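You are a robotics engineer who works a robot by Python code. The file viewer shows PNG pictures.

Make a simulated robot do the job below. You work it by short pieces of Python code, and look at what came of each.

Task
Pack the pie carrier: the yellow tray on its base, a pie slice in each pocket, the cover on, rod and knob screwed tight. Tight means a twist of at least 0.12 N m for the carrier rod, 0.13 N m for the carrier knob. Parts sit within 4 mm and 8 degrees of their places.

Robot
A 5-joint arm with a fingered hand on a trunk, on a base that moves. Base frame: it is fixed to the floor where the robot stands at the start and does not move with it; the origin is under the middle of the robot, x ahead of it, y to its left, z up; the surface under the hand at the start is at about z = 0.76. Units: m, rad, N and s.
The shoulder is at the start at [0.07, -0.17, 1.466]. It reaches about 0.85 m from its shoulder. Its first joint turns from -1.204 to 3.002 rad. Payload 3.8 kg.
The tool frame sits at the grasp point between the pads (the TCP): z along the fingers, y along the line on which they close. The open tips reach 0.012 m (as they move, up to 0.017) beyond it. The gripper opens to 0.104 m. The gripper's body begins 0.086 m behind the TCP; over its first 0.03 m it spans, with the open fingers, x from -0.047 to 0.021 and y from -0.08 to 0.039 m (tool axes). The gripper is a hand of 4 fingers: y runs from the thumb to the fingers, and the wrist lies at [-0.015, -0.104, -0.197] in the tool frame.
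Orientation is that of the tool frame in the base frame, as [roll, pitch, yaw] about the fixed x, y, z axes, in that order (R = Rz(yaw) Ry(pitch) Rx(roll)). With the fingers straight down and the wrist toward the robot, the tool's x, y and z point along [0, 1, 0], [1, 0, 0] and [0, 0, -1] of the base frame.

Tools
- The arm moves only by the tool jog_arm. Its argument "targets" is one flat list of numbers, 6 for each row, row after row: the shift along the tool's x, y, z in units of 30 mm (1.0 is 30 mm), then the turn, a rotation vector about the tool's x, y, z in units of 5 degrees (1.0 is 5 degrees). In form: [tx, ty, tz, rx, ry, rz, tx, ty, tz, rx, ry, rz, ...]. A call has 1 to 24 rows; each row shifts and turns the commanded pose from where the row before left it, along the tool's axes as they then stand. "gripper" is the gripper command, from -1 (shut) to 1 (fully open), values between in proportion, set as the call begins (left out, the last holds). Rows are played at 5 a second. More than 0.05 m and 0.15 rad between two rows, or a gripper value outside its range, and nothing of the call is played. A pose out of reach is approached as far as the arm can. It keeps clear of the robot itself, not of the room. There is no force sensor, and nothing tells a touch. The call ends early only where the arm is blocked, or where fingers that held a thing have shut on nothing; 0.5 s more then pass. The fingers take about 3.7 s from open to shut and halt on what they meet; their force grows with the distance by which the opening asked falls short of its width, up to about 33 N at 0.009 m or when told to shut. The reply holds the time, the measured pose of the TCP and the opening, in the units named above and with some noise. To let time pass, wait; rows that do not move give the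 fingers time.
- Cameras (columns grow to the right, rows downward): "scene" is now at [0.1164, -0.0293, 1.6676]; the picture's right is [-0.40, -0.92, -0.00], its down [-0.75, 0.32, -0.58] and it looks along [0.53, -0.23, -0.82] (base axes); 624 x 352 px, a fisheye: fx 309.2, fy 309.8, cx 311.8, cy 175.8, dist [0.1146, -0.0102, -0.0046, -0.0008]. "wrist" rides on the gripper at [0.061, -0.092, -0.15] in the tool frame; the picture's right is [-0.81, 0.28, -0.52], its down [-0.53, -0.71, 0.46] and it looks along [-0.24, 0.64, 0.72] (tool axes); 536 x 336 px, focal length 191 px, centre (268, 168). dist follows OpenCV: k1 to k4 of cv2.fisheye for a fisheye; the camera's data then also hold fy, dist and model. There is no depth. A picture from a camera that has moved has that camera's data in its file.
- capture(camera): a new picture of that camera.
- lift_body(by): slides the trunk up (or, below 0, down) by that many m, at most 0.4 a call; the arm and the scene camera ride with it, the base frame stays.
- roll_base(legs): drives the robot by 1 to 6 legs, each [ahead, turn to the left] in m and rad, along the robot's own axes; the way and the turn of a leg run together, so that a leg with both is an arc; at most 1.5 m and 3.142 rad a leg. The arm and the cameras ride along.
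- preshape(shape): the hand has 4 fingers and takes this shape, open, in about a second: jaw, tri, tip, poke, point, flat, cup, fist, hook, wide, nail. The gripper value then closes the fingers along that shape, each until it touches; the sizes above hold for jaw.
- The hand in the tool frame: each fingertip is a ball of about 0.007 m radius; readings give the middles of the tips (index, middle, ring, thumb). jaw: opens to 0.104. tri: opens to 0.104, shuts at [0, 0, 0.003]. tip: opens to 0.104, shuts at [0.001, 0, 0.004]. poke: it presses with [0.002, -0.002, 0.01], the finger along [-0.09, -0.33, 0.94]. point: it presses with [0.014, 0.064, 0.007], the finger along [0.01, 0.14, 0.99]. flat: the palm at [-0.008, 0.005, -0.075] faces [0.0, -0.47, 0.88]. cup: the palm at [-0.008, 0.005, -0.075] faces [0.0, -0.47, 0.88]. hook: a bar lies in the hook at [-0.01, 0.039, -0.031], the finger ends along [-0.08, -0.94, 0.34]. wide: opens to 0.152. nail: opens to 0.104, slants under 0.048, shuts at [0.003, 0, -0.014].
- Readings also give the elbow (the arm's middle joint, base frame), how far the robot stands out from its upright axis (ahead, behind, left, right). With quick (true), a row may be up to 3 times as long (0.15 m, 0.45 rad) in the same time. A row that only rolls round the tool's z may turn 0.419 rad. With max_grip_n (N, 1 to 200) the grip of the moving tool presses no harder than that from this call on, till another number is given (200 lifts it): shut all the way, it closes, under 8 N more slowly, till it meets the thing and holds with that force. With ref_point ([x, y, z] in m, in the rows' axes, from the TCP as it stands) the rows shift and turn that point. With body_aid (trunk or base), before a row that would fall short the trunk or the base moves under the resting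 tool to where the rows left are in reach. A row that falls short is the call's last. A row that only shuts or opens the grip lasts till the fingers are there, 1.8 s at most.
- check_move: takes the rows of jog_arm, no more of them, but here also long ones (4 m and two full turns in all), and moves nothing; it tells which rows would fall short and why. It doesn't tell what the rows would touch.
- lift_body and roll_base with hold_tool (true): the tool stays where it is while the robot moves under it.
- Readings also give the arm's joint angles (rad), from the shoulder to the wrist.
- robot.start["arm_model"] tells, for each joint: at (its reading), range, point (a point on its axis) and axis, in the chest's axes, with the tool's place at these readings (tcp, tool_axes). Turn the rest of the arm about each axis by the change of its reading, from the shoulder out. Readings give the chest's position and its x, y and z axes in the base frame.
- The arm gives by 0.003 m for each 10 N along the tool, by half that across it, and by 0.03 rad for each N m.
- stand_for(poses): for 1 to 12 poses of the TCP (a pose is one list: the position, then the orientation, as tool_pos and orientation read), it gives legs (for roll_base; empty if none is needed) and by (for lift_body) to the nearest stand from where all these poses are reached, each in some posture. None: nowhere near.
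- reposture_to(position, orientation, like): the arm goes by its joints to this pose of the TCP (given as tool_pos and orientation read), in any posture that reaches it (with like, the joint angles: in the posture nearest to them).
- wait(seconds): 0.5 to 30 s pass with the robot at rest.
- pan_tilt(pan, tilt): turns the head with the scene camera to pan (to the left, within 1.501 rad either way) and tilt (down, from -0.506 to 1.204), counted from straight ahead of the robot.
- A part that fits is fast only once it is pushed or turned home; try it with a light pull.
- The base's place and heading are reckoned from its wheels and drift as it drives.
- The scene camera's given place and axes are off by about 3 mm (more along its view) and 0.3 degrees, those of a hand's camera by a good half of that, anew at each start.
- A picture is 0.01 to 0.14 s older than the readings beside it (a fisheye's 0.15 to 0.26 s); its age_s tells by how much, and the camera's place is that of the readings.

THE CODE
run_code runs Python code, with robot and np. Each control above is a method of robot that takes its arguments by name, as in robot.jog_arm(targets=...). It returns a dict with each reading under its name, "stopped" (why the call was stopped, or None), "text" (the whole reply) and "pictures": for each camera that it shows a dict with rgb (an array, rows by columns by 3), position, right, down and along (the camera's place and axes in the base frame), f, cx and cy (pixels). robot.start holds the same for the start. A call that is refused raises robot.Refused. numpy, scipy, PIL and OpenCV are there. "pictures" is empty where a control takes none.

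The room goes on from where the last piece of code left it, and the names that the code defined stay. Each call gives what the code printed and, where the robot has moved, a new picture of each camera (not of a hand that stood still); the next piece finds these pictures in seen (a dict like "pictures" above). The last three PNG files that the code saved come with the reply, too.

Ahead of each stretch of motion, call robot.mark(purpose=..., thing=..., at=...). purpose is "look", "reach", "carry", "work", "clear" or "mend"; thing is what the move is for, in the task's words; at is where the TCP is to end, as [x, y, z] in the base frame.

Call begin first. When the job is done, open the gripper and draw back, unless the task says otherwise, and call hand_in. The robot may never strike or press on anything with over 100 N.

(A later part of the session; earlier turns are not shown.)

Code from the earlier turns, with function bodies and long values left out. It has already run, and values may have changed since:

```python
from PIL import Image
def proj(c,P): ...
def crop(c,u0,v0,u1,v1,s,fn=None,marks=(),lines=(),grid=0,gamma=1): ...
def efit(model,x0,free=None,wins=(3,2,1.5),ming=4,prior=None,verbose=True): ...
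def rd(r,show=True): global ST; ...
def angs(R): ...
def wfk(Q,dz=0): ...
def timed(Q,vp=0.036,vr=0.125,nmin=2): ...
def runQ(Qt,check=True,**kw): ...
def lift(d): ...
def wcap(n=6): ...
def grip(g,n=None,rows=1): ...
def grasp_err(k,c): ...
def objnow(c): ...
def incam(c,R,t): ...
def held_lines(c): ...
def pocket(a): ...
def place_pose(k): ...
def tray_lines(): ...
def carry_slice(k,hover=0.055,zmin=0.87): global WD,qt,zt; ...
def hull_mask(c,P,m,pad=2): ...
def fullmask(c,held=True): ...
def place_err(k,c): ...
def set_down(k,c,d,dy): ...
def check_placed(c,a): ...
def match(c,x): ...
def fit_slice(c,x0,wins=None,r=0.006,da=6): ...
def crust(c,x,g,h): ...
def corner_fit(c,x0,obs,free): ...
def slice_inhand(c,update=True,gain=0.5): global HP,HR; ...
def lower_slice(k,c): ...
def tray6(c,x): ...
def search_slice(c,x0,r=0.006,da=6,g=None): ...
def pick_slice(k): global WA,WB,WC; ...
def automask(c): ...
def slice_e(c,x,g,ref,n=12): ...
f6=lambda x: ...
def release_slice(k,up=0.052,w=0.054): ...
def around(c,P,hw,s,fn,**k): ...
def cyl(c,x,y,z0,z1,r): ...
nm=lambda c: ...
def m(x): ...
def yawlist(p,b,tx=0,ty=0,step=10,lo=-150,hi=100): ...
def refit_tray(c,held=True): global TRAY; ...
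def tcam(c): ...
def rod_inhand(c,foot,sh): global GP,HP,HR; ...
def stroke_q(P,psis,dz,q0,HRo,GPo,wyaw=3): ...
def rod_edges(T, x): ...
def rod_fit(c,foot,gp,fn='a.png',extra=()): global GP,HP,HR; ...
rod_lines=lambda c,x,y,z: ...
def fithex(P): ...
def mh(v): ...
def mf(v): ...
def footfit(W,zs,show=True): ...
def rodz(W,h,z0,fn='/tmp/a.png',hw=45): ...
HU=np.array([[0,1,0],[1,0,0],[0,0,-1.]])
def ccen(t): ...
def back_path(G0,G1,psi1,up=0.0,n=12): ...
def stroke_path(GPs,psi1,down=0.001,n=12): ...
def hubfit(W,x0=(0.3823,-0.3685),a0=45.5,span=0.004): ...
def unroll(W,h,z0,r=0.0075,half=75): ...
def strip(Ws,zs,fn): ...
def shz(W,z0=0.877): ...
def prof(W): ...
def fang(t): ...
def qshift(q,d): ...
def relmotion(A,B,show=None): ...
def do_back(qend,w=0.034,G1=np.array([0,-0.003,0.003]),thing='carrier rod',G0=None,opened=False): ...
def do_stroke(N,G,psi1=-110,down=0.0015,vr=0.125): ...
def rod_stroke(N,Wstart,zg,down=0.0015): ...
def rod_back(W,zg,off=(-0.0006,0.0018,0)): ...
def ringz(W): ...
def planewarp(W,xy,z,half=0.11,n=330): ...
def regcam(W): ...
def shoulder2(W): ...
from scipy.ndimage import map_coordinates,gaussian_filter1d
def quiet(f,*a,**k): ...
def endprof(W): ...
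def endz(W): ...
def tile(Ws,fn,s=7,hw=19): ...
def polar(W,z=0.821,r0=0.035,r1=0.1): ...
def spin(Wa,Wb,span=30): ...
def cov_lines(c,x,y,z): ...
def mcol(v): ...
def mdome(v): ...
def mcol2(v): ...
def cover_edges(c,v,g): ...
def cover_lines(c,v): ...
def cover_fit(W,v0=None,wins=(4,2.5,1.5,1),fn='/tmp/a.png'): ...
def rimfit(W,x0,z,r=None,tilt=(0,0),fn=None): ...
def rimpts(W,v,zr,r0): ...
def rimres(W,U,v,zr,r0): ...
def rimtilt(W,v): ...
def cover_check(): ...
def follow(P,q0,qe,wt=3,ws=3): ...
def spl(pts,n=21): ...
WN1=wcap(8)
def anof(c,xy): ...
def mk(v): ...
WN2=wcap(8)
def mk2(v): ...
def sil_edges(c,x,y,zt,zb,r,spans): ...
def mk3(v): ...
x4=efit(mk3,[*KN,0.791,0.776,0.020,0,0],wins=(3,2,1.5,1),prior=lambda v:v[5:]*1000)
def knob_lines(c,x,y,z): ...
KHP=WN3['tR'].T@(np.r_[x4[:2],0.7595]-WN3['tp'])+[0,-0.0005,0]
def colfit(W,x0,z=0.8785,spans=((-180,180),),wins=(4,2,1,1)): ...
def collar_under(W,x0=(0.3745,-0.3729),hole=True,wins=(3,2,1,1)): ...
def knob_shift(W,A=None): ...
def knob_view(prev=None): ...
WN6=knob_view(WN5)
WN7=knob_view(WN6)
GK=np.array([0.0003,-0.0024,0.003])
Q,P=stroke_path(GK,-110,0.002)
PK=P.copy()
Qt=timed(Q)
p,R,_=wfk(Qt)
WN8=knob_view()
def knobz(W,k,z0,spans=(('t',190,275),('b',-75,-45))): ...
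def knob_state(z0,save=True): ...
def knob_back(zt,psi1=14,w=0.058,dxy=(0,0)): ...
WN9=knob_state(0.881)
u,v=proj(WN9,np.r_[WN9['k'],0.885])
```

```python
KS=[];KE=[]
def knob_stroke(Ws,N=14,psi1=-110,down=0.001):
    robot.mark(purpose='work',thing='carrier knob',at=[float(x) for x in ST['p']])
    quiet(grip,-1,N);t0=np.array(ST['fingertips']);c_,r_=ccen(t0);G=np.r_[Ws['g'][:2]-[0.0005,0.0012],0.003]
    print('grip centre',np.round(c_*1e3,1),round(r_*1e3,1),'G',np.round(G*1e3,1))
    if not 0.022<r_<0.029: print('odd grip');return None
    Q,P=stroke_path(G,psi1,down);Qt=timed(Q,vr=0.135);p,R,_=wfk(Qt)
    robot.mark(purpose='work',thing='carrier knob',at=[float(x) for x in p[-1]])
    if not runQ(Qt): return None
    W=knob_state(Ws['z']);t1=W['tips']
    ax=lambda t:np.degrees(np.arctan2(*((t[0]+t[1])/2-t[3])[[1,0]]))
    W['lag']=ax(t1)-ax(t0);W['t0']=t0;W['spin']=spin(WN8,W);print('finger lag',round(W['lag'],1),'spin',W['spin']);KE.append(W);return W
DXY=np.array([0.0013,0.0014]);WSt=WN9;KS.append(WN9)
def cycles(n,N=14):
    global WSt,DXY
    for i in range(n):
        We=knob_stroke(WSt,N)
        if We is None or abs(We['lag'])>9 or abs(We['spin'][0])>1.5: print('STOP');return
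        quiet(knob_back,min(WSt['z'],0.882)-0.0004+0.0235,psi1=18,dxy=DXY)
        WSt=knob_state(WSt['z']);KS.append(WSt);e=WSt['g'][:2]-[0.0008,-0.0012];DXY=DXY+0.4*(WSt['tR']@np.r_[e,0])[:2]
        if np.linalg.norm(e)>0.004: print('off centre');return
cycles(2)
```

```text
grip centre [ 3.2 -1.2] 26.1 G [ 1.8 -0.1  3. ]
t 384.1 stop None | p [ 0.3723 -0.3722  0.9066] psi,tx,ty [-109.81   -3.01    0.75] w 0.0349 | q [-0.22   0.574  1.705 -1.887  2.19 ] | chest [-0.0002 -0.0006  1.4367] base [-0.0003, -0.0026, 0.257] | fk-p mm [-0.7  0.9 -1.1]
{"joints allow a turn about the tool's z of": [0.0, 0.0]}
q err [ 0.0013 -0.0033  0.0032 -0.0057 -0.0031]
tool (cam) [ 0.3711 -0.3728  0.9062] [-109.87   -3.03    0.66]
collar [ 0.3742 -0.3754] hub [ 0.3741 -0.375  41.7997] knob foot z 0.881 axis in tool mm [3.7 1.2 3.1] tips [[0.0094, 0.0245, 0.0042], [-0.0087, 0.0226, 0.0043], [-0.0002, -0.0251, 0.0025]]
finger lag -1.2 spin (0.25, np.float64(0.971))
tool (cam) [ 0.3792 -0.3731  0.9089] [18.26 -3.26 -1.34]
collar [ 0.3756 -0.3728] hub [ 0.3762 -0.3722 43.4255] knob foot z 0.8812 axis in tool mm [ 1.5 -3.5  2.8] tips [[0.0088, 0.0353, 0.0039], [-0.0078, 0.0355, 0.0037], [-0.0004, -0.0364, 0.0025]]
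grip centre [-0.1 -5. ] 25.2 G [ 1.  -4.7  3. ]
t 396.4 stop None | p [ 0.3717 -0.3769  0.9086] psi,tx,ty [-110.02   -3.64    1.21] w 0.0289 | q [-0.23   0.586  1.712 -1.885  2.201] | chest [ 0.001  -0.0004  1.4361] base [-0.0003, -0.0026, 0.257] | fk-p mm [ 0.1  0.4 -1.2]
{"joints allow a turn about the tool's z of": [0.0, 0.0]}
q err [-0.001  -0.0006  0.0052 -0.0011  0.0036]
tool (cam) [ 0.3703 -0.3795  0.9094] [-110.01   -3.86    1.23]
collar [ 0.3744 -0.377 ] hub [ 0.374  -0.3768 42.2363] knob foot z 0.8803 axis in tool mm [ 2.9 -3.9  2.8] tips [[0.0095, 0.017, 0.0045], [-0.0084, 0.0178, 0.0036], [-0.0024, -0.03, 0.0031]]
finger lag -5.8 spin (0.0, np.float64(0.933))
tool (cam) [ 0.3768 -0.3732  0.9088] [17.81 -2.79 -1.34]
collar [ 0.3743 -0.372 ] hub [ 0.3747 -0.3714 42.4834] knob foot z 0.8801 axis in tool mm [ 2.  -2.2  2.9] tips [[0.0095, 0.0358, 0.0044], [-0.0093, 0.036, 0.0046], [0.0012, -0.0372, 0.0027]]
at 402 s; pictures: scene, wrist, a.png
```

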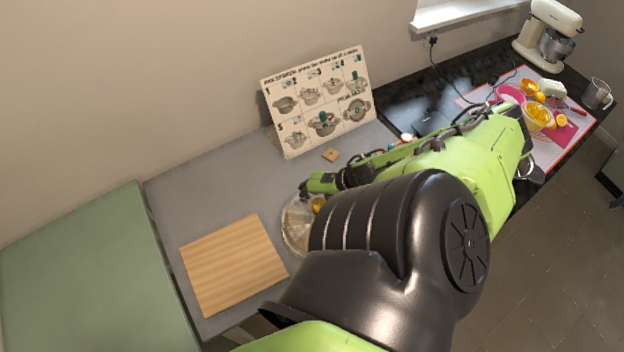

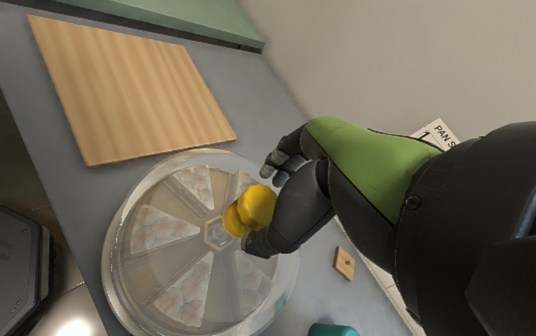

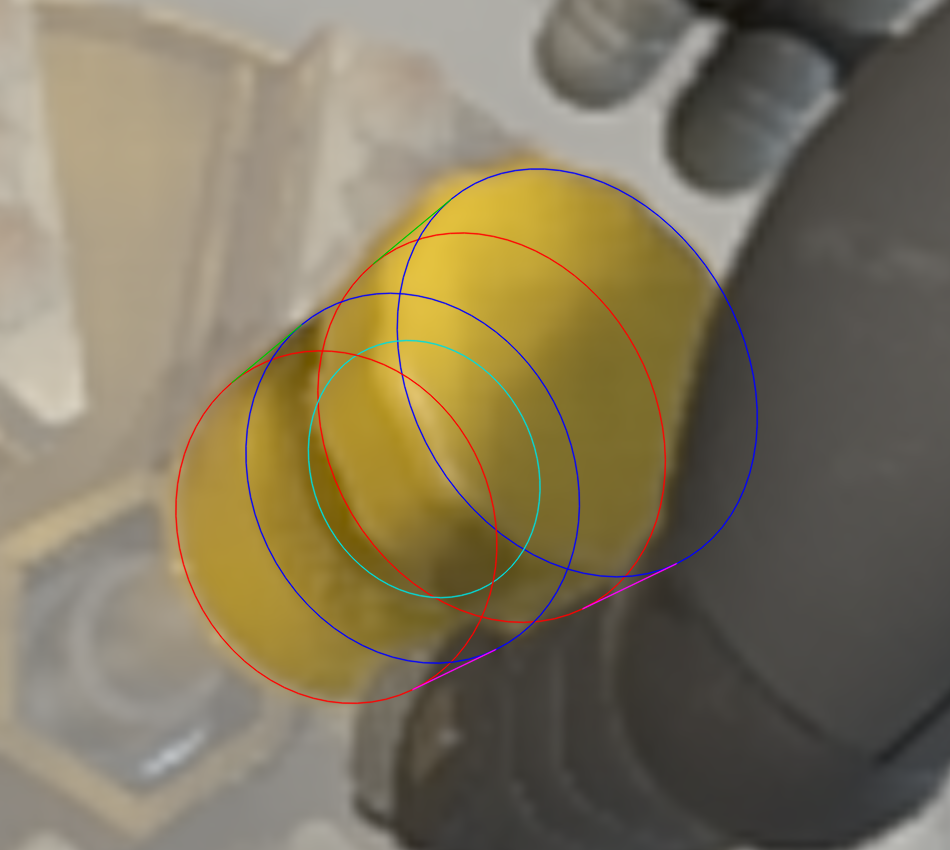

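```python
cycles(2,N=8)
```

```text
grip centre [-0.4 -3.3] 25.6 G [ 1.5 -3.4  3. ]
t 408.3 stop None | p [ 0.3715 -0.3751  0.9085] psi,tx,ty [-109.93   -3.36    0.75] w 0.0323 | q [-0.222  0.581  1.705 -1.89   2.19 ] | chest [ 0.0006 -0.0001  1.4361] base [-0.0003, -0.0026, 0.257] | fk-p mm [ 0.4  0.6 -1.8]
{"joints allow a turn about the tool's z of": [0.0, 0.0]}
q err [ 0.0063 -0.0031 -0.0034 -0.0051 -0.0069]
tool (cam) [ 0.3706 -0.3757  0.9072] [-109.84   -3.47    0.72]
collar [ 0.3745 -0.3754] hub [ 0.3745 -0.3753 42.3102] knob foot z 0.8798 axis in tool mm [ 3.5 -1.8  2.9] tips [[0.0082, 0.0226, 0.0042], [-0.0085, 0.0211, 0.0045], [-0.0001, -0.0277, 0.0037]]
finger lag 0.1 spin (0.0, np.float64(0.986))
tool (cam) [ 0.3755 -0.3725  0.9063] [18.08 -3.46 -1.41]
collar [ 0.3738 -0.373 ] hub [ 0.3744 -0.3725 42.9178] knob foot z 0.8796 axis in tool mm [ 0.1 -1.9  2.9] tips [[0.0089, 0.0365, 0.0037], [-0.0087, 0.0356, 0.0049], [-0.0005, -0.0366, 0.0033]]
grip centre [ 0.8 -2.8] 25.6 G [-0.4 -3.1  3. ]
t 419.6 stop None | p [ 0.3725 -0.3772  0.9062] psi,tx,ty [-109.42   -3.18    1.03] w 0.0335 | q [-0.229  0.585  1.705 -1.873  2.192] | chest [ 0.0013 -0.0003  1.4361] base [-0.0003, -0.0026, 0.257] | fk-p mm [ 0.5  0.7 -0.9]
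{"joints allow a turn about the tool's z of": [0.0, 0.0]}
q err [-0.0076  0.0033  0.0108  0.0026 -0.0011]
tool (cam) [ 0.3721 -0.3769  0.9052] [-109.44   -3.33    1.21]
collar [ 0.375  -0.3749] hub [ 0.3751 -0.3749 42.5827] knob foot z 0.8796 axis in tool mm [ 2.  -3.   2.9] tips [[0.0077, 0.022, 0.0045], [-0.0091, 0.0209, 0.0045], [0.0004, -0.0284, 0.0029]]
finger lag 0.5 spin (0.0, np.float64(0.963))
tool (cam) [ 0.3756 -0.3715  0.9067] [17.7  -3.37 -1.4 ]
collar [ 0.3741 -0.3728] hub [ 0.3746 -0.3721 42.1559] knob foot z 0.8795 axis in tool mm [-0.7 -2.   2.9] tips [[0.0095, 0.0364, 0.0039], [-0.0092, 0.0359, 0.004], [0.0006, -0.0376, 0.0024]]
at 425 s; pictures: scene, wrist, a.png
```

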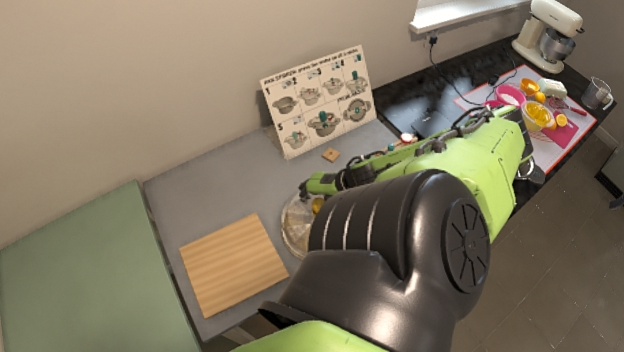

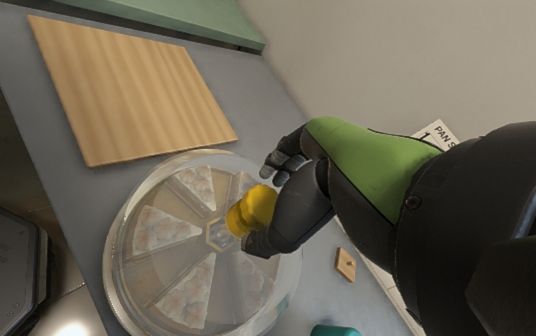

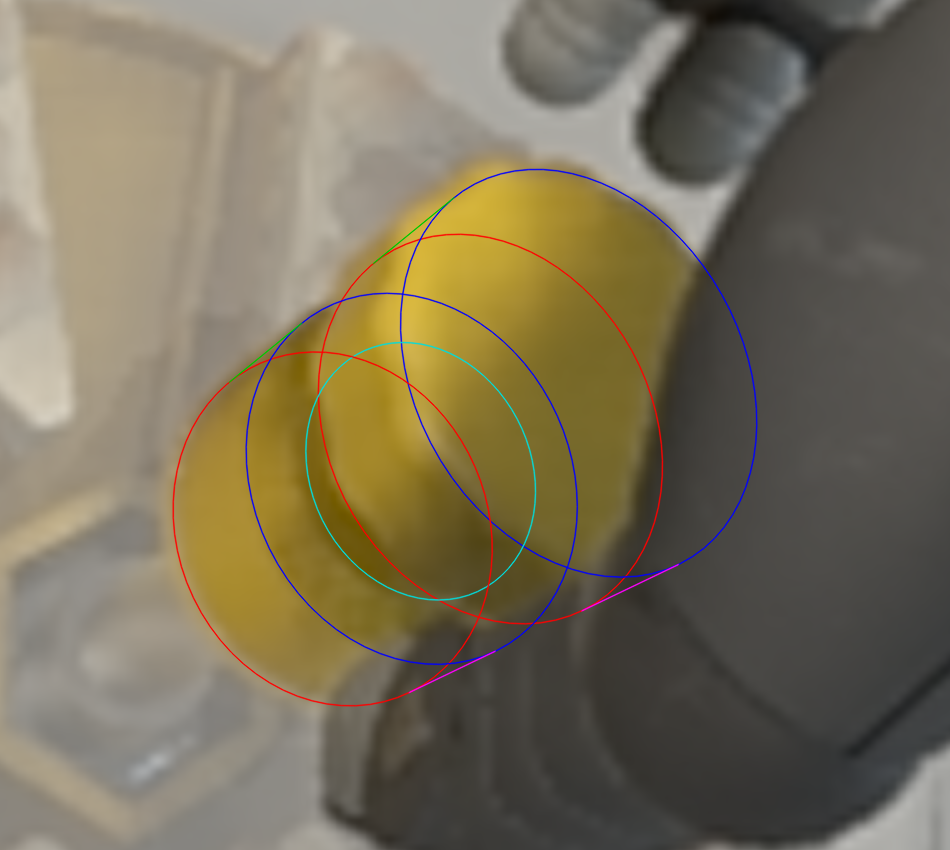

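```python
cycles(2,N=8)
```

```text
grip centre [ 0.1 -2.8] 26.0 G [-1.2 -3.2  3. ]
t 430.6 stop None | p [ 0.3734 -0.3755  0.9059] psi,tx,ty [-109.6    -3.24    1.15] w 0.0323 | q [-0.22   0.581  1.693 -1.871  2.189] | chest [-0.0009  0.0004  1.4377] base [-0.0003, -0.0026, 0.257] | fk-p mm [-0.4 -0.1 -0.1]
{"joints allow a turn about the tool's z of": [0.0, 0.0]}
q err [ 0.0002 -0.0022  0.0007  0.0041 -0.0033]
tool (cam) [ 0.3731 -0.3776  0.9054] [-109.71   -3.26    1.07]
collar [ 0.3744 -0.3764] hub [ 0.3744 -0.376  42.4905] knob foot z 0.879 axis in tool mm [ 0.8 -1.8  2.9] tips [[0.0093, 0.0215, 0.0043], [-0.0094, 0.021, 0.0041], [-0.0011, -0.0292, 0.0032]]
finger lag -2.2 spin (-0.25, np.float64(0.975))
tool (cam) [ 0.3747 -0.3727  0.9031] [18.03 -3.13 -1.59]
collar [ 0.3729 -0.3726] hub [ 0.3735 -0.3721 42.1676] knob foot z 0.8786 axis in tool mm [ 0.8 -1.9  2.9] tips [[0.0094, 0.0359, 0.0042], [-0.0076, 0.0356, 0.0045], [-0.0002, -0.0378, 0.003]]
grip centre [ 0.8 -2.8] 26.0 G [ 0.3 -3.1  3. ]
t 441.5 stop None | p [ 0.3717 -0.3762  0.9037] psi,tx,ty [-110.3    -3.13    1.38] w 0.0335 | q [-0.229  0.579  1.696 -1.868  2.206] | chest [-0.0001  0.0001  1.4379] base [-0.0003, -0.0026, 0.257] | fk-p mm [-1.7  0.6  0. ]
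{"joints allow a turn about the tool's z of": [0.0, 0.0]}
q err [-0.0016 -0.0033 -0.0033  0.0077  0.0093]
tool (cam) [ 0.3713 -0.3766  0.9042] [-110.24   -3.2     1.42]
collar [ 0.3745 -0.3753] hub [ 0.3745 -0.3751 41.7975] knob foot z 0.8793 axis in tool mm [ 2.5 -2.4  2.9] tips [[0.0094, 0.0209, 0.0044], [-0.0081, 0.022, 0.0044], [-0.0016, -0.0291, 0.0037]]
finger lag -1.6 spin (0.25, np.float64(0.958))
tool (cam) [ 0.3751 -0.3749  0.9041] [18.23 -3.7  -1.85]
collar [ 0.3743 -0.3737] hub [ 0.3748 -0.3732 42.8549] knob foot z 0.8786 axis in tool mm [ 1.5 -0.6  2.9] tips [[0.0094, 0.0356, 0.0036], [-0.008, 0.0361, 0.004], [-0.0003, -0.0367, 0.0033]]
at 447 s; pictures: scene, wrist, a.png
```

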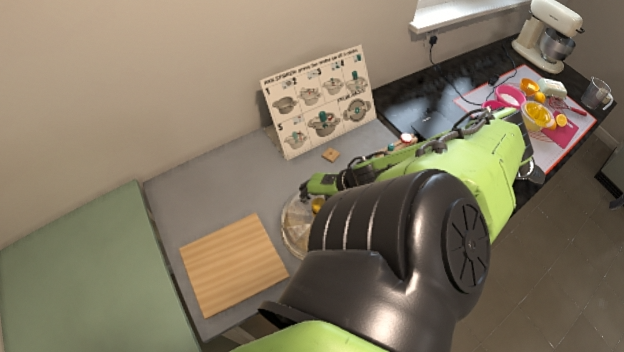

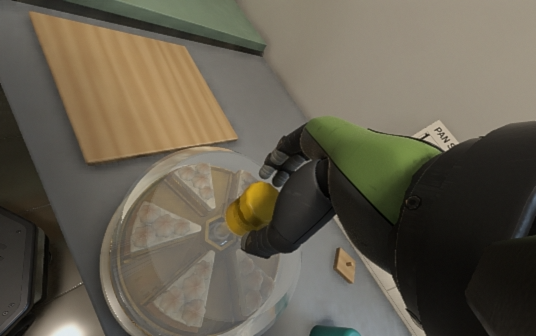

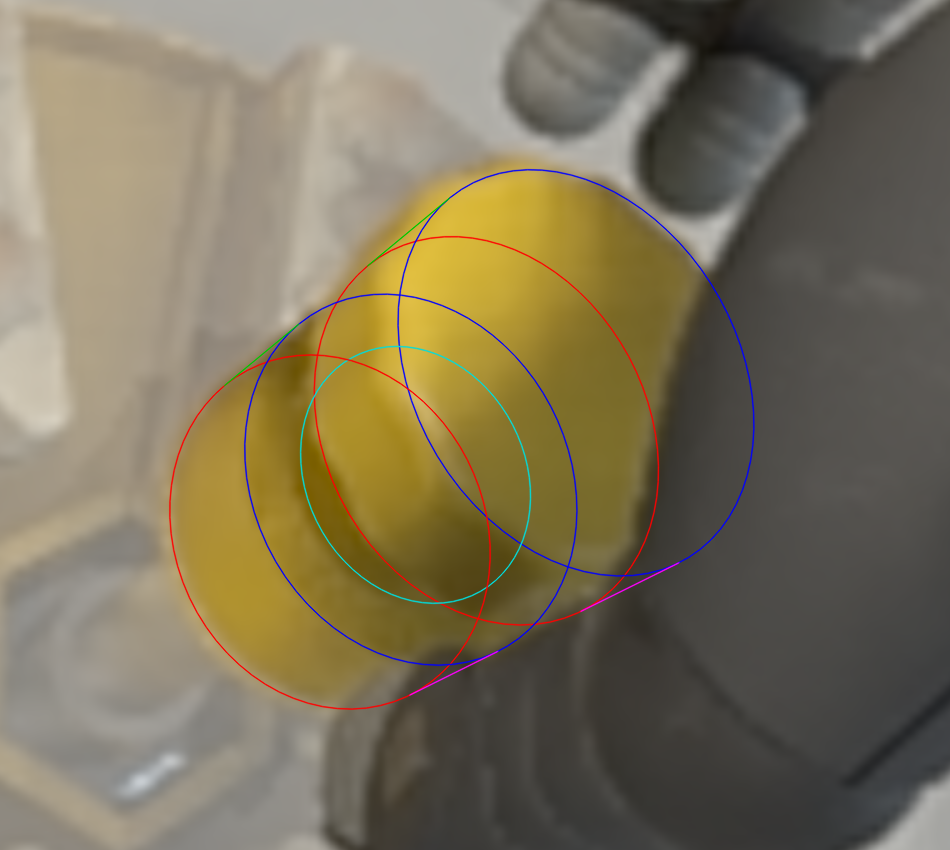

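```python
def lobes(W,k,z,span=(188,275),n=None):
    an=anof(W,k);A=np.arange(an+span[0],an+span[1],1.);Rr=np.linspace(0.016,0.024,81)
    P=np.stack(np.broadcast_arrays(k[0]+Rr[:,None]*np.cos(np.radians(A))[None],k[1]+Rr[:,None]*np.sin(np.radians(A))[None],z+0.0312),-1)
    uv=proj(W,P.reshape(-1,3)).reshape(len(Rr),len(A),2);im=W['rgb'].astype(float);Y=map_coordinates((im[...,0]+im[...,1])/2-im[...,2],[uv[...,1],uv[...,0]],order=3)
    g=-np.gradient(gaussian_filter1d(Y,2,axis=0),axis=0);w=np.clip(g-0.4*g.max(0),0,None);r=(Rr[:,None]*w).sum(0)/w.sum(0)*1e3
    t=(A-A.mean())/45;out=[]
    for m in ([n] if n else range(8,17)):
        M=np.c_[np.cos(np.radians(m*A)),np.sin(np.radians(m*A)),t*0+1,t,t*t];s=np.linalg.lstsq(M,r,rcond=None)[0];out.append((m,round(np.hypot(*s[:2]),2),round(np.degrees(np.arctan2(s[1],s[0]))/m%(360/m),1)))
    return max(out,key=lambda o:o[1])
print(lobes(WN1,x4[:2],0.7595,(125,275)))
for W in KS: print('start',[float(x) for x in lobes(W,W['k'],W['z'],n=12)],round(angs(W['tR'])[0],1))
for W in KE: print('end',[float(x) for x in lobes(W,W['k'],W['z'],n=12)],round(angs(W['tR'])[0],1),round(W['lag'],1))
```

```text
(12, np.float64(0.33), np.float64(10.6))
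start [12.0, 0.49, 2.2] 13.8
start [12.0, 0.38, 29.3] 18.3
start [12.0, 0.39, 23.3] 17.8
start [12.0, 0.32, 14.5] 18.1
start [12.0, 0.34, 8.3] 17.7
start [12.0, 0.38, 3.4] 18.0
start [12.0, 0.31, 27.4] 18.2
end [12.0, 0.55, 26.0] -109.9 -1.2
end [12.0, 0.35, 19.8] -110.0 -5.8
end [12.0, 0.09, 15.3] -109.8 0.1
end [12.0, 0.31, 5.0] -109.4 0.5
end [12.0, 0.5, 0.7] -109.7 -2.2
end [12.0, 0.47, 26.0] -110.2 -1.6
at 447 s; pictures: none, as the robot has not moved
```

```python
def cycles(n,N=8):
    global WSt,DXY
    for i in range(n):
        We=knob_stroke(WSt,N)
        if We is None: return
        a,b=[lobes(W,W['k'],W['z'],n=12) for W in (WSt,We)];dp=angs(We['tR'])[0]-angs(WSt['tR'])[0];slip=(b[2]-a[2]-dp+15)%30-15;print('lobe lag',round(slip,1),'amp',a[1],b[1])
        if abs(We['lag'])>4.5 or abs(We['spin'][0])>1.2 or (abs(slip-2)>6 and b[1]>0.2): print('STOP');return
        quiet(knob_back,0.8785+0.0235,psi1=18,dxy=DXY)
        WSt=knob_state(WSt['z']);KS.append(WSt);e=WSt['g'][:2]-[0.0008,-0.0012];DXY=DXY+0.4*(WSt['tR']@np.r_[e,0])[:2]
        print('lobes',lobes(WSt,WSt['k'],WSt['z'],n=12))
        if np.linalg.norm(e)>0.004: print('off centre');return
cycles(2)
```

```text
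grip centre [ 1.9 -1.8] 25.9 G [ 1.  -1.8  3. ]
t 452.5 stop None | p [ 0.3727 -0.3747  0.9034] psi,tx,ty [-109.87   -3.01    0.86] w 0.0336 | q [-0.22   0.576  1.689 -1.873  2.19 ] | chest [-0.0007 -0.0008  1.4379] base [-0.0003, -0.0026, 0.257] | fk-p mm [-1.8 -0.6  0.3]
{"joints allow a turn about the tool's z of": [0.0, 0.0]}
q err [ 0.0041 -0.0002 -0.003  -0.0043 -0.0047]
tool (cam) [ 0.3725 -0.374   0.9044] [-109.89   -3.01    0.84]
collar [ 0.3749 -0.3747] hub [ 0.3747 -0.3743 42.9547] knob foot z 0.8787 axis in tool mm [ 2.5 -0.3  3. ] tips [[0.0098, 0.0226, 0.0048], [-0.0088, 0.0218, 0.0046], [-0.0012, -0.0282, 0.0029]]
finger lag -1.8 spin (0.0, np.float64(0.983))
lobe lag 0.6 amp 0.31 0.17
tool (cam) [ 0.3772 -0.3711  0.905 ] [17.98 -3.85 -1.94]
collar [ 0.3751 -0.3725] hub [ 0.3756 -0.3718 42.2671] knob foot z 0.8785 axis in tool mm [-0.6 -2.5  2.9] tips [[0.0088, 0.0352, 0.0047], [-0.0091, 0.036, 0.0043], [0.0, -0.0369, 0.0025]]
lobes (12, np.float64(0.35), np.float64(20.4))
grip centre [-1.9 -4. ] 26.0 G [-1.1 -3.7  3. ]
t 463.9 stop None | p [ 0.372  -0.3779  0.9037] psi,tx,ty [-109.71   -3.3     0.98] w 0.032 | q [-0.225  0.581  1.693 -1.868  2.192] | chest [-0.0002 -0.0006  1.4374] base [-0.0003, -0.0026, 0.257] | fk-p mm [-0.5  0.9  0.3]
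{"joints allow a turn about the tool's z of": [0.0, 0.0]}
q err [-0.0043 -0.      0.006   0.0005 -0.0008]
tool (cam) [ 0.3724 -0.3765  0.9043] [-109.63   -3.23    1.07]
collar [ 0.3743 -0.3745] hub [ 0.3745 -0.3743 42.8785] knob foot z 0.8782 axis in tool mm [ 1.1 -2.7  2.9] tips [[0.0084, 0.0199, 0.0042], [-0.008, 0.0206, 0.0038], [0.0, -0.0296, 0.0027]]
finger lag -0.7 spin (0.0, np.float64(0.959))
lobe lag -5.1 amp 0.35 0.28
STOP
at 464 s; pictures: scene, wrist, a.png
```

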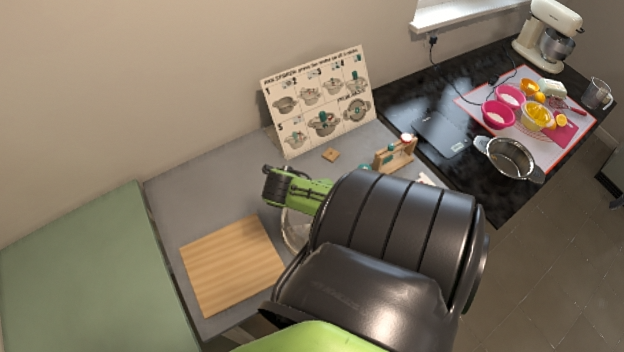

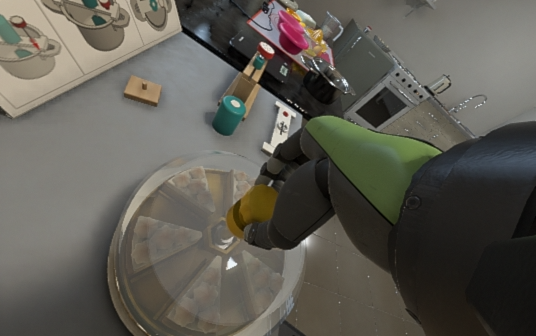

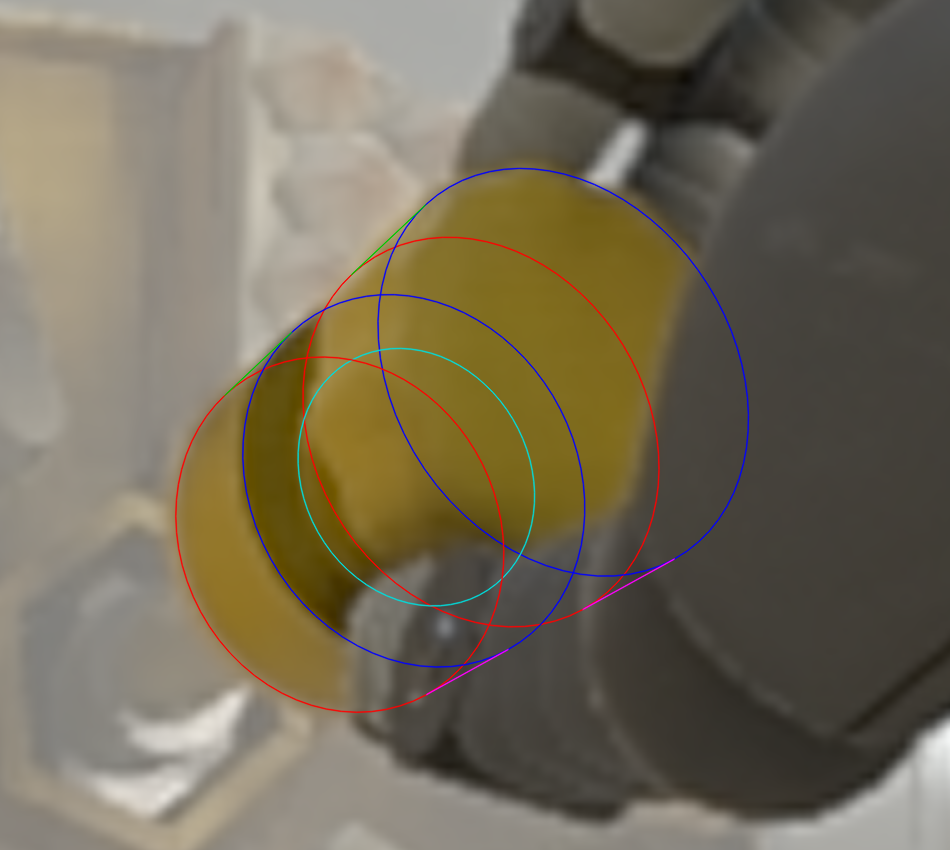

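```python
def kback():
    global WSt,DXY
    prev=lobes(WSt,WSt['k'],WSt['z'],n=12)[2]
    quiet(knob_back,0.878+0.0235,psi1=18,dxy=DXY)
    WSt=knob_state(WSt['z']);KS.append(WSt);e=WSt['g'][:2]-[0.0008,-0.0012];DXY=DXY+0.4*(WSt['tR']@np.r_[e,0])[:2]
    l=lobes(WSt,WSt['k'],WSt['z'],n=12);d=(l[2]-prev+128+15)%30-15;print('lobes',l,'lag',round(d,1));return np.linalg.norm(e)<0.004 and abs(d-1)<4.5
if kback():
    We=knob_stroke(WSt,8)
    if We is not None and abs(We['lag'])<4 and abs(We['spin'][0])<1.2: kback()
```

```text
tool (cam) [ 0.3761 -0.3733  0.9042] [18.03 -3.91 -1.56]
collar [ 0.3746 -0.3727] hub [ 0.3749 -0.3722 43.0368] knob foot z 0.8776 axis in tool mm [ 1.2 -1.4  2.9] tips [[0.0097, 0.0366, 0.004], [-0.0096, 0.0362, 0.0035], [0.0001, -0.0362, 0.0034]]
lobes (12, np.float64(0.28), np.float64(13.7)) lag 1.3
grip centre [ 2.3 -3. ] 26.3 G [ 0.7 -2.6  3. ]
t 475.2 stop None | p [ 0.3716 -0.3759  0.9031] psi,tx,ty [-110.1   -3.3    0.8] w 0.0318 | q [-0.218  0.579  1.691 -1.878  2.192] | chest [-0.0003  0.0003  1.435 ] base [-0.0003, -0.0026, 0.257] | fk-p mm [ 0.8  0.6 -0.2]
{"joints allow a turn about the tool's z of": [0.0, 0.0]}
q err [ 0.0043  0.0003  0.0022 -0.01   -0.0017]
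tool (cam) [ 0.3727 -0.3755  0.9032] [-110.15   -3.43    0.95]
collar [ 0.3751 -0.3749] hub [ 0.3754 -0.3748 41.7969] knob foot z 0.8778 axis in tool mm [ 1.9 -1.6  2.9] tips [[0.0096, 0.0223, 0.0039], [-0.0087, 0.0209, 0.0043], [-0.001, -0.0278, 0.003]]
finger lag -0.9 spin (-0.25, np.float64(0.985))
tool (cam) [ 0.3746 -0.3711  0.9055] [17.9  -3.14 -1.37]
collar [ 0.3742 -0.3711] hub [ 0.3746 -0.3706 42.4343] knob foot z 0.8775 axis in tool mm [ 0.2 -0.5  3. ] tips [[0.0084, 0.0363, 0.0035], [-0.0071, 0.0361, 0.0035], [-0.0001, -0.0371, 0.0027]]
lobes (12, np.float64(0.25), np.float64(7.4)) lag 1.7
at 480 s; pictures: scene, wrist, a.png
```

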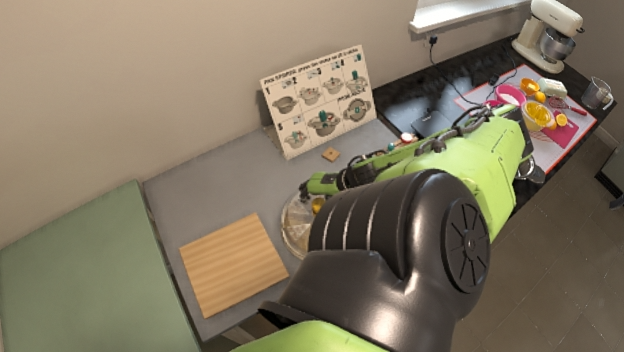

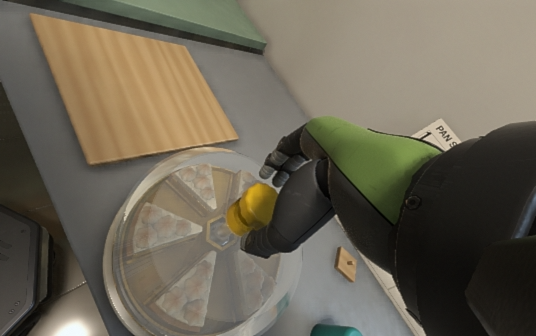

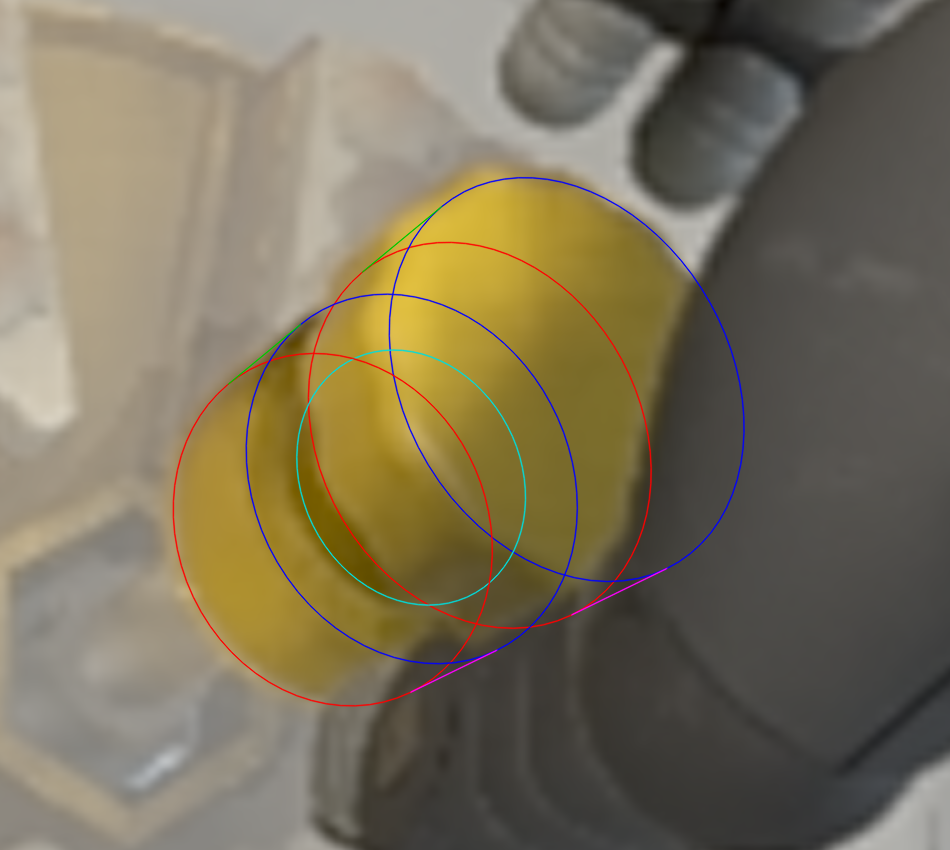

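```python
for i in range(2):
    We=knob_stroke(WSt,8)
    if We is None or abs(We['lag'])>4 or abs(We['spin'][0])>1.2: print('resists');break
    if not kback(): print('changed');break
```

```text
grip centre [ 1.3 -2.1] 25.9 G [-0.3 -1.7  3. ]
t 486.3 stop None | p [ 0.3722 -0.3736  0.9045] psi,tx,ty [-109.36   -2.96    1.03] w 0.033 | q [-0.225  0.579  1.7   -1.869  2.189] | chest [ 0.0005 -0.0001  1.4366] base [-0.0003, -0.0026, 0.257] | fk-p mm [ 1.  -0.5 -0.5]
{"joints allow a turn about the tool's z of": [0.0, 0.0]}
q err [-0.0027 -0.0019  0.006   0.0053 -0.0046]
tool (cam) [ 0.3722 -0.3749  0.9047] [-109.39   -3.06    0.96]
collar [ 0.374  -0.3753] hub [ 0.374  -0.3751 41.6836] knob foot z 0.8775 axis in tool mm [ 1.8 -0.4  3. ] tips [[0.0096, 0.0221, 0.0037], [-0.0084, 0.0215, 0.0038], [0.0003, -0.027, 0.0022]]
finger lag 1.0 spin (-0.25, np.float64(0.978))
tool (cam) [ 0.3754 -0.3749  0.9035] [17.67 -3.35 -1.61]
collar [ 0.3743 -0.3733] hub [ 0.3747 -0.3729 42.478 ] knob foot z 0.8766 axis in tool mm [ 2.  -0.8  2.9] tips [[0.0092, 0.0359, 0.0036], [-0.0089, 0.0361, 0.0036], [0.0, -0.0377, 0.0023]]
lobes (12, np.float64(0.32), np.float64(29.9)) lag 0.5
grip centre [ 1.4 -1.7] 26.1 G [ 1.5 -2.   3. ]
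t 498.1 stop None | p [ 0.3716 -0.3755  0.904 ] psi,tx,ty [-109.69   -2.84    0.8 ] w 0.0331 | q [-0.223  0.576  1.688 -1.862  2.189] | chest [-0.0003 -0.0003  1.4393] base [-0.0003, -0.0026, 0.257] | fk-p mm [ 0.3  0.6 -0.2]
{"joints allow a turn about the tool's z of": [0.0, 0.0]}
q err [ 0.0017 -0.0025 -0.0081  0.0114 -0.0061]
tool (cam) [ 0.3714 -0.3756  0.9035] [-109.56   -3.06    0.88]
collar [ 0.3746 -0.376 ] hub [ 0.3748 -0.3757 42.488 ] knob foot z 0.8768 axis in tool mm [ 3.1 -0.8  3. ] tips [[0.0093, 0.0228, 0.0043], [-0.0086, 0.0215, 0.0043], [-0.0014, -0.028, 0.0026]]
finger lag -2.5 spin (0.5, np.float64(0.969))
tool (cam) [ 0.3753 -0.3731  0.9031] [17.52 -4.03 -2.08]
collar [ 0.3753 -0.3732] hub [ 0.3757 -0.3726 42.9164] knob foot z 0.8771 axis in tool mm [ 0.  -0.2  3. ] tips [[0.0096, 0.0358, 0.0036], [-0.0088, 0.0359, 0.0043], [-0.0002, -0.0368, 0.0029]]
lobes (12, np.float64(0.45), np.float64(0.1)) lag 8.2
changed
at 503 s; pictures: scene, wrist, a.png
```

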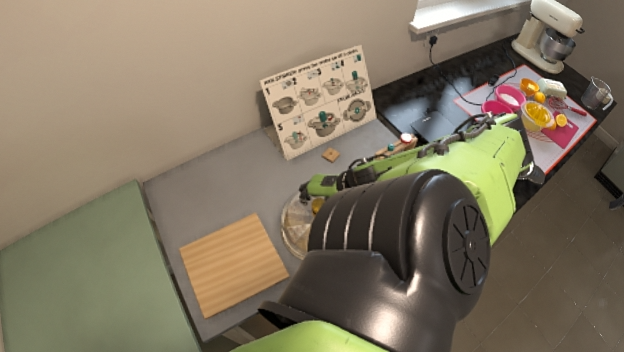

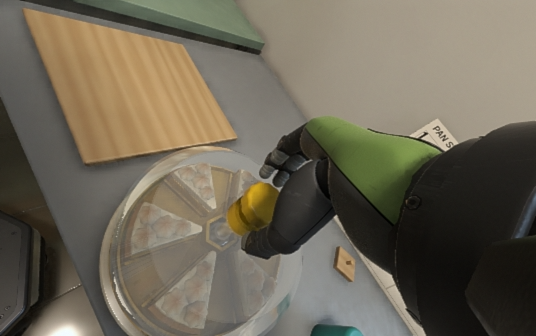

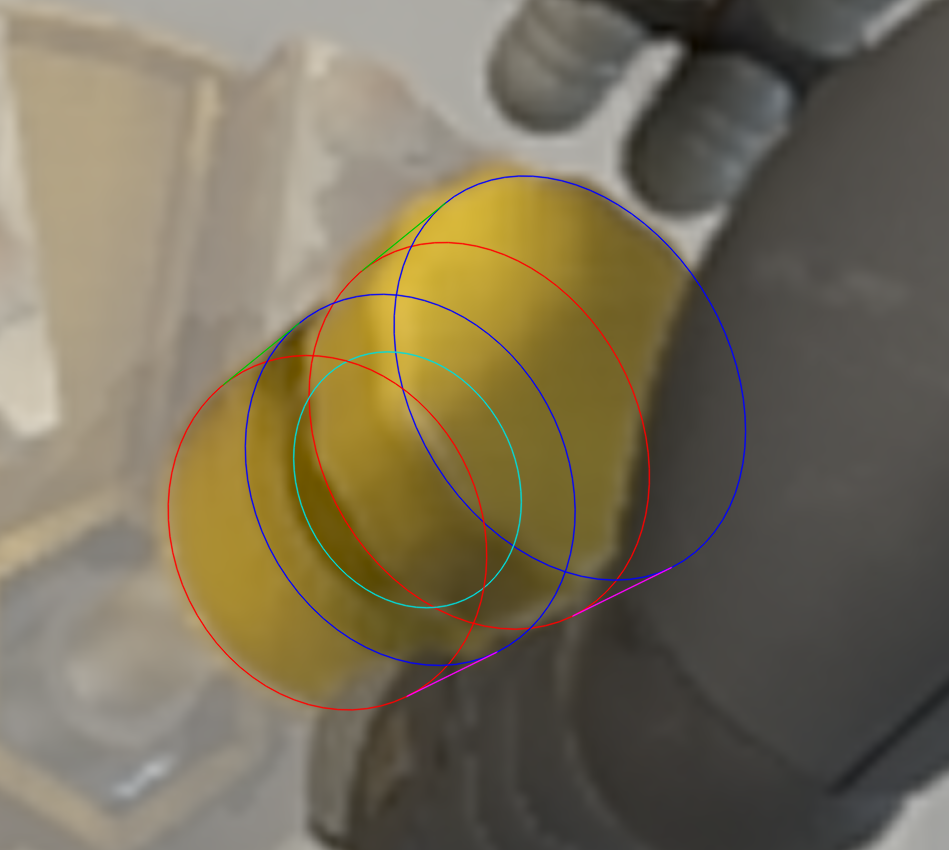

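```python
robot.mark(purpose='work',thing='carrier knob',at=[float(x) for x in ST['p']])
grip(-1,28);t0=np.array(ST['fingertips']);G=np.r_[WSt['g'][:2]-[0.0005,0.0012],0.003];print(ccen(t0),G)
WT0=knob_state(0.877)
ax=lambda t:np.degrees(np.arctan2(*((t[0]+t[1])/2-t[3])[[1,0]]))
def twist(dpsi,down):
    psi=angs(wfk(ST['q'])[1][0])[0];Q,P=stroke_path(G,psi-dpsi,down,n=6);Qt=timed(Q,vr=0.09);p,R,_=wfk(Qt)
    robot.mark(purpose='work',thing='carrier knob',at=[float(x) for x in p[-1]])
    runQ(Qt);W=knob_state(0.877);print('finger lag',round(ax(W['tips'])-ax(t0),1),'spin',spin(WT0,W),'lobes',lobes(W,W['k'],W['z'],n=12));return W
print(lobes(WT0,WT0['k'],WT0['z'],n=12))
WT1=twist(30,0.003)
T=[]
for W in (WT0,WT1):
    u,v=proj(WN2,np.r_[x4[:2],0.782]);T.append(crop(W,u-40,v-40,u+35.02,v+40.02,7,gamma=0.65)[:560,:525])
Image.fromarray(np.hstack(T)).save('/tmp/b.png')
```

```text
t 505.2 stop None | p [ 0.3744 -0.3727  0.903 ] psi,tx,ty [17.57 -3.81 -2.07] w 0.029 | q [-0.86   1.07   1.667 -0.094  1.011] | chest [-0.0012 -0.0006  1.4376] base [-0.0003, -0.0026, 0.257] | fk-p mm [-1.3 -1.  -1.3]
{"joints allow a turn about the tool's z of": [0.0, 0.0]}
tips [[0.0088, 0.0219, 0.0046], [-0.0083, 0.0222, 0.0039], [-0.025, -0.0069, -0.0611], [-0.0006, -0.0261, 0.0033]]
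(array([-0.0002, -0.0013]), np.float64(0.024837978639466487)) [-0.0005 -0.0014  0.003 ]
tool (cam) [ 0.3744 -0.3731  0.9025] [17.58 -3.98 -2.08]
collar [ 0.3745 -0.3734] hub [ 0.3751 -0.3727 42.7792] knob foot z 0.8772 axis in tool mm [-0.2 -0.1  3. ] tips [[0.0088, 0.0219, 0.0046], [-0.0083, 0.0222, 0.0039], [-0.0006, -0.0261, 0.0033]]
(12, np.float64(0.22), np.float64(2.6))
t 507.2 stop None | p [ 0.3775 -0.3734  0.9012] psi,tx,ty [-11.68  -0.26   0.23] w 0.0271 | q [-0.791  0.986  1.796 -0.55   1.34 ] | chest [-0.0015  0.0015  1.4374] base [-0.0003, -0.0026, 0.257] | fk-p mm [-0.8  1.8 -0.8]
{"joints allow a turn about the tool's z of": [0.349, 0.0]}
q err [ 0.0019  0.0041 -0.0016  0.0122 -0.0061]
tool (cam) [ 0.3782 -0.3728  0.9012] [-11.62  -0.29   0.18]
collar [ 0.3759 -0.3736] hub [ 0.3759 -0.3736 41.5285] knob foot z 0.8763 axis in tool mm [-1.3 -2.1  3. ] tips [[0.0095, 0.0192, 0.003], [-0.0081, 0.0207, 0.0033], [-0.0053, -0.0279, 0.0027]]
finger lag -6.1 spin (-1.5, np.float64(0.716)) lobes (12, np.float64(0.28), np.float64(11.9))
at 507 s; pictures: scene, wrist, a.png, b.png
```

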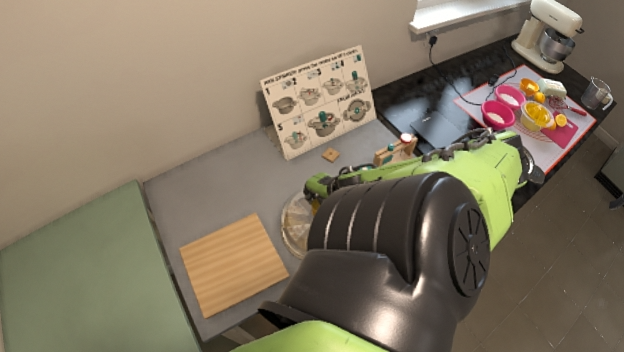

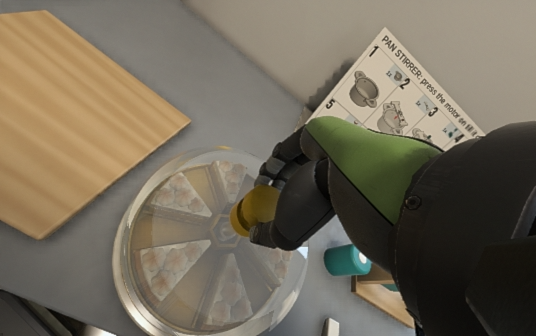

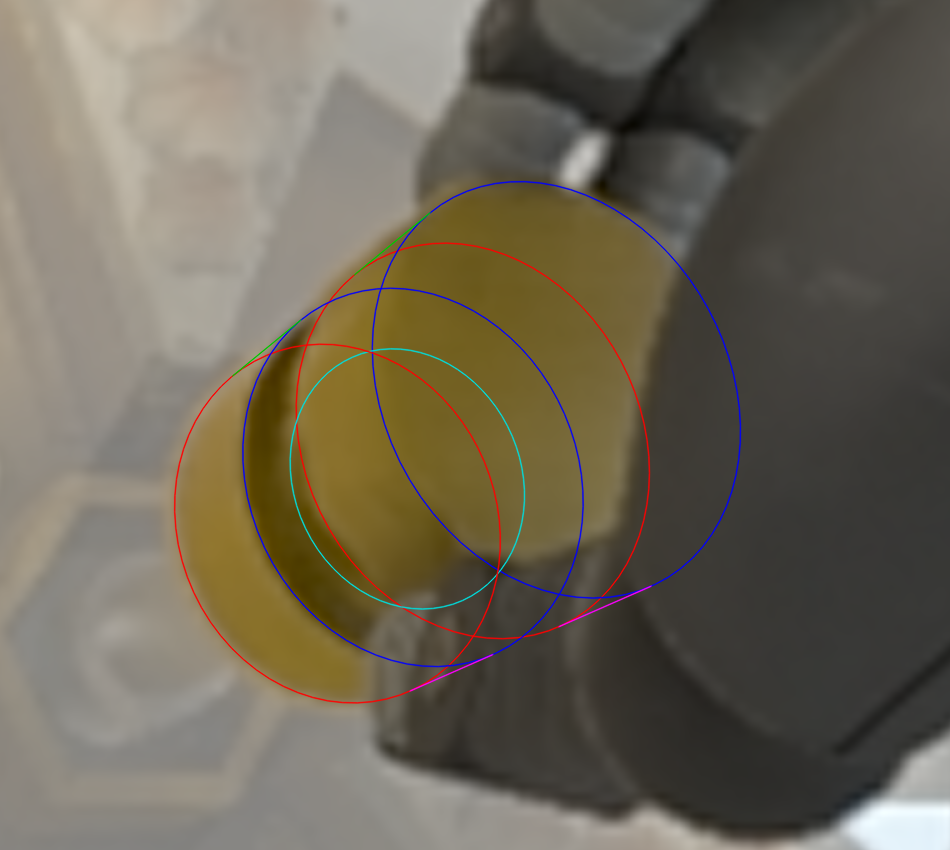

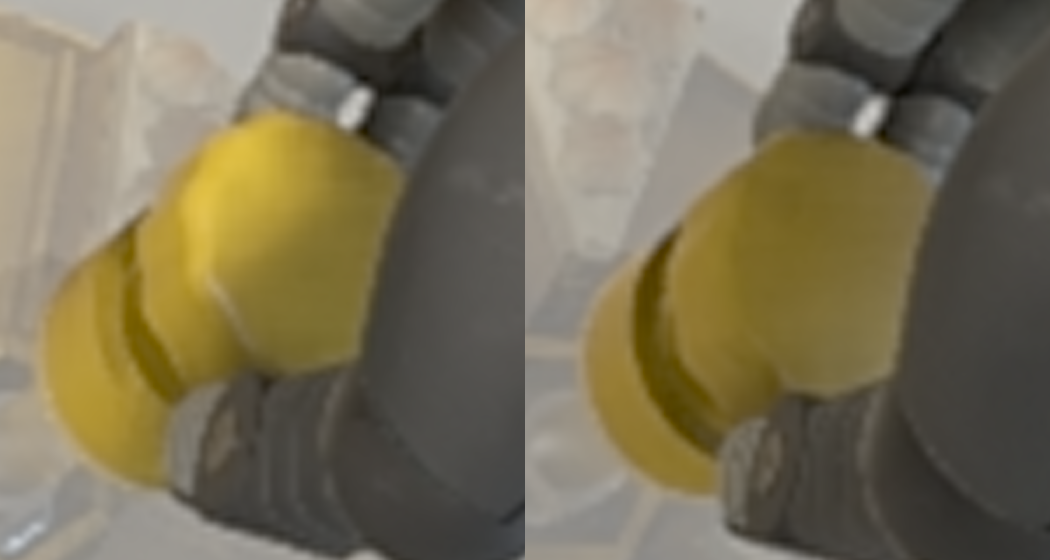

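```python
WT2=twist(20,0.001);print(spin(WT1,WT2))
T=[]
for W in (WT1,WT2):
    u,v=proj(WN2,np.r_[x4[:2],0.782]);T.append(crop(W,u-40,v-40,u+35.02,v+40.02,7,gamma=0.65)[:560,:525])
Image.fromarray(np.hstack(T)).save('/tmp/b.png')
```

```text
t 508.7 stop None | p [ 0.3759 -0.3757  0.9009] psi,tx,ty [-31.62   0.49   0.06] w 0.0267 | q [-0.709  0.895  1.855 -0.866  1.504] | chest [-0.0012  0.001   1.4374] base [-0.0003, -0.0026, 0.257] | fk-p mm [ 0.1  1.9 -0.1]
{"joints allow a turn about the tool's z of": [0.873, -0.349]}
q err [-0.0103  0.0123  0.0041  0.0042  0.0113]
tool (cam) [ 0.3783 -0.3751  0.9019] [-31.43   0.42   0.11]
collar [ 0.3771 -0.374 ] hub [ 0.3772 -0.3738 39.6162] knob foot z 0.8769 axis in tool mm [ 0.3 -1.6  3. ] tips [[0.0104, 0.0193, 0.0027], [-0.0092, 0.0195, 0.0038], [-0.0029, -0.0281, 0.0026]]
finger lag -3.2 spin (-2.0, np.float64(0.393)) lobes (12, np.float64(0.44), np.float64(19.7))
(-0.75, np.float64(0.766))
at 509 s; pictures: scene, wrist, a.png, b.png
```

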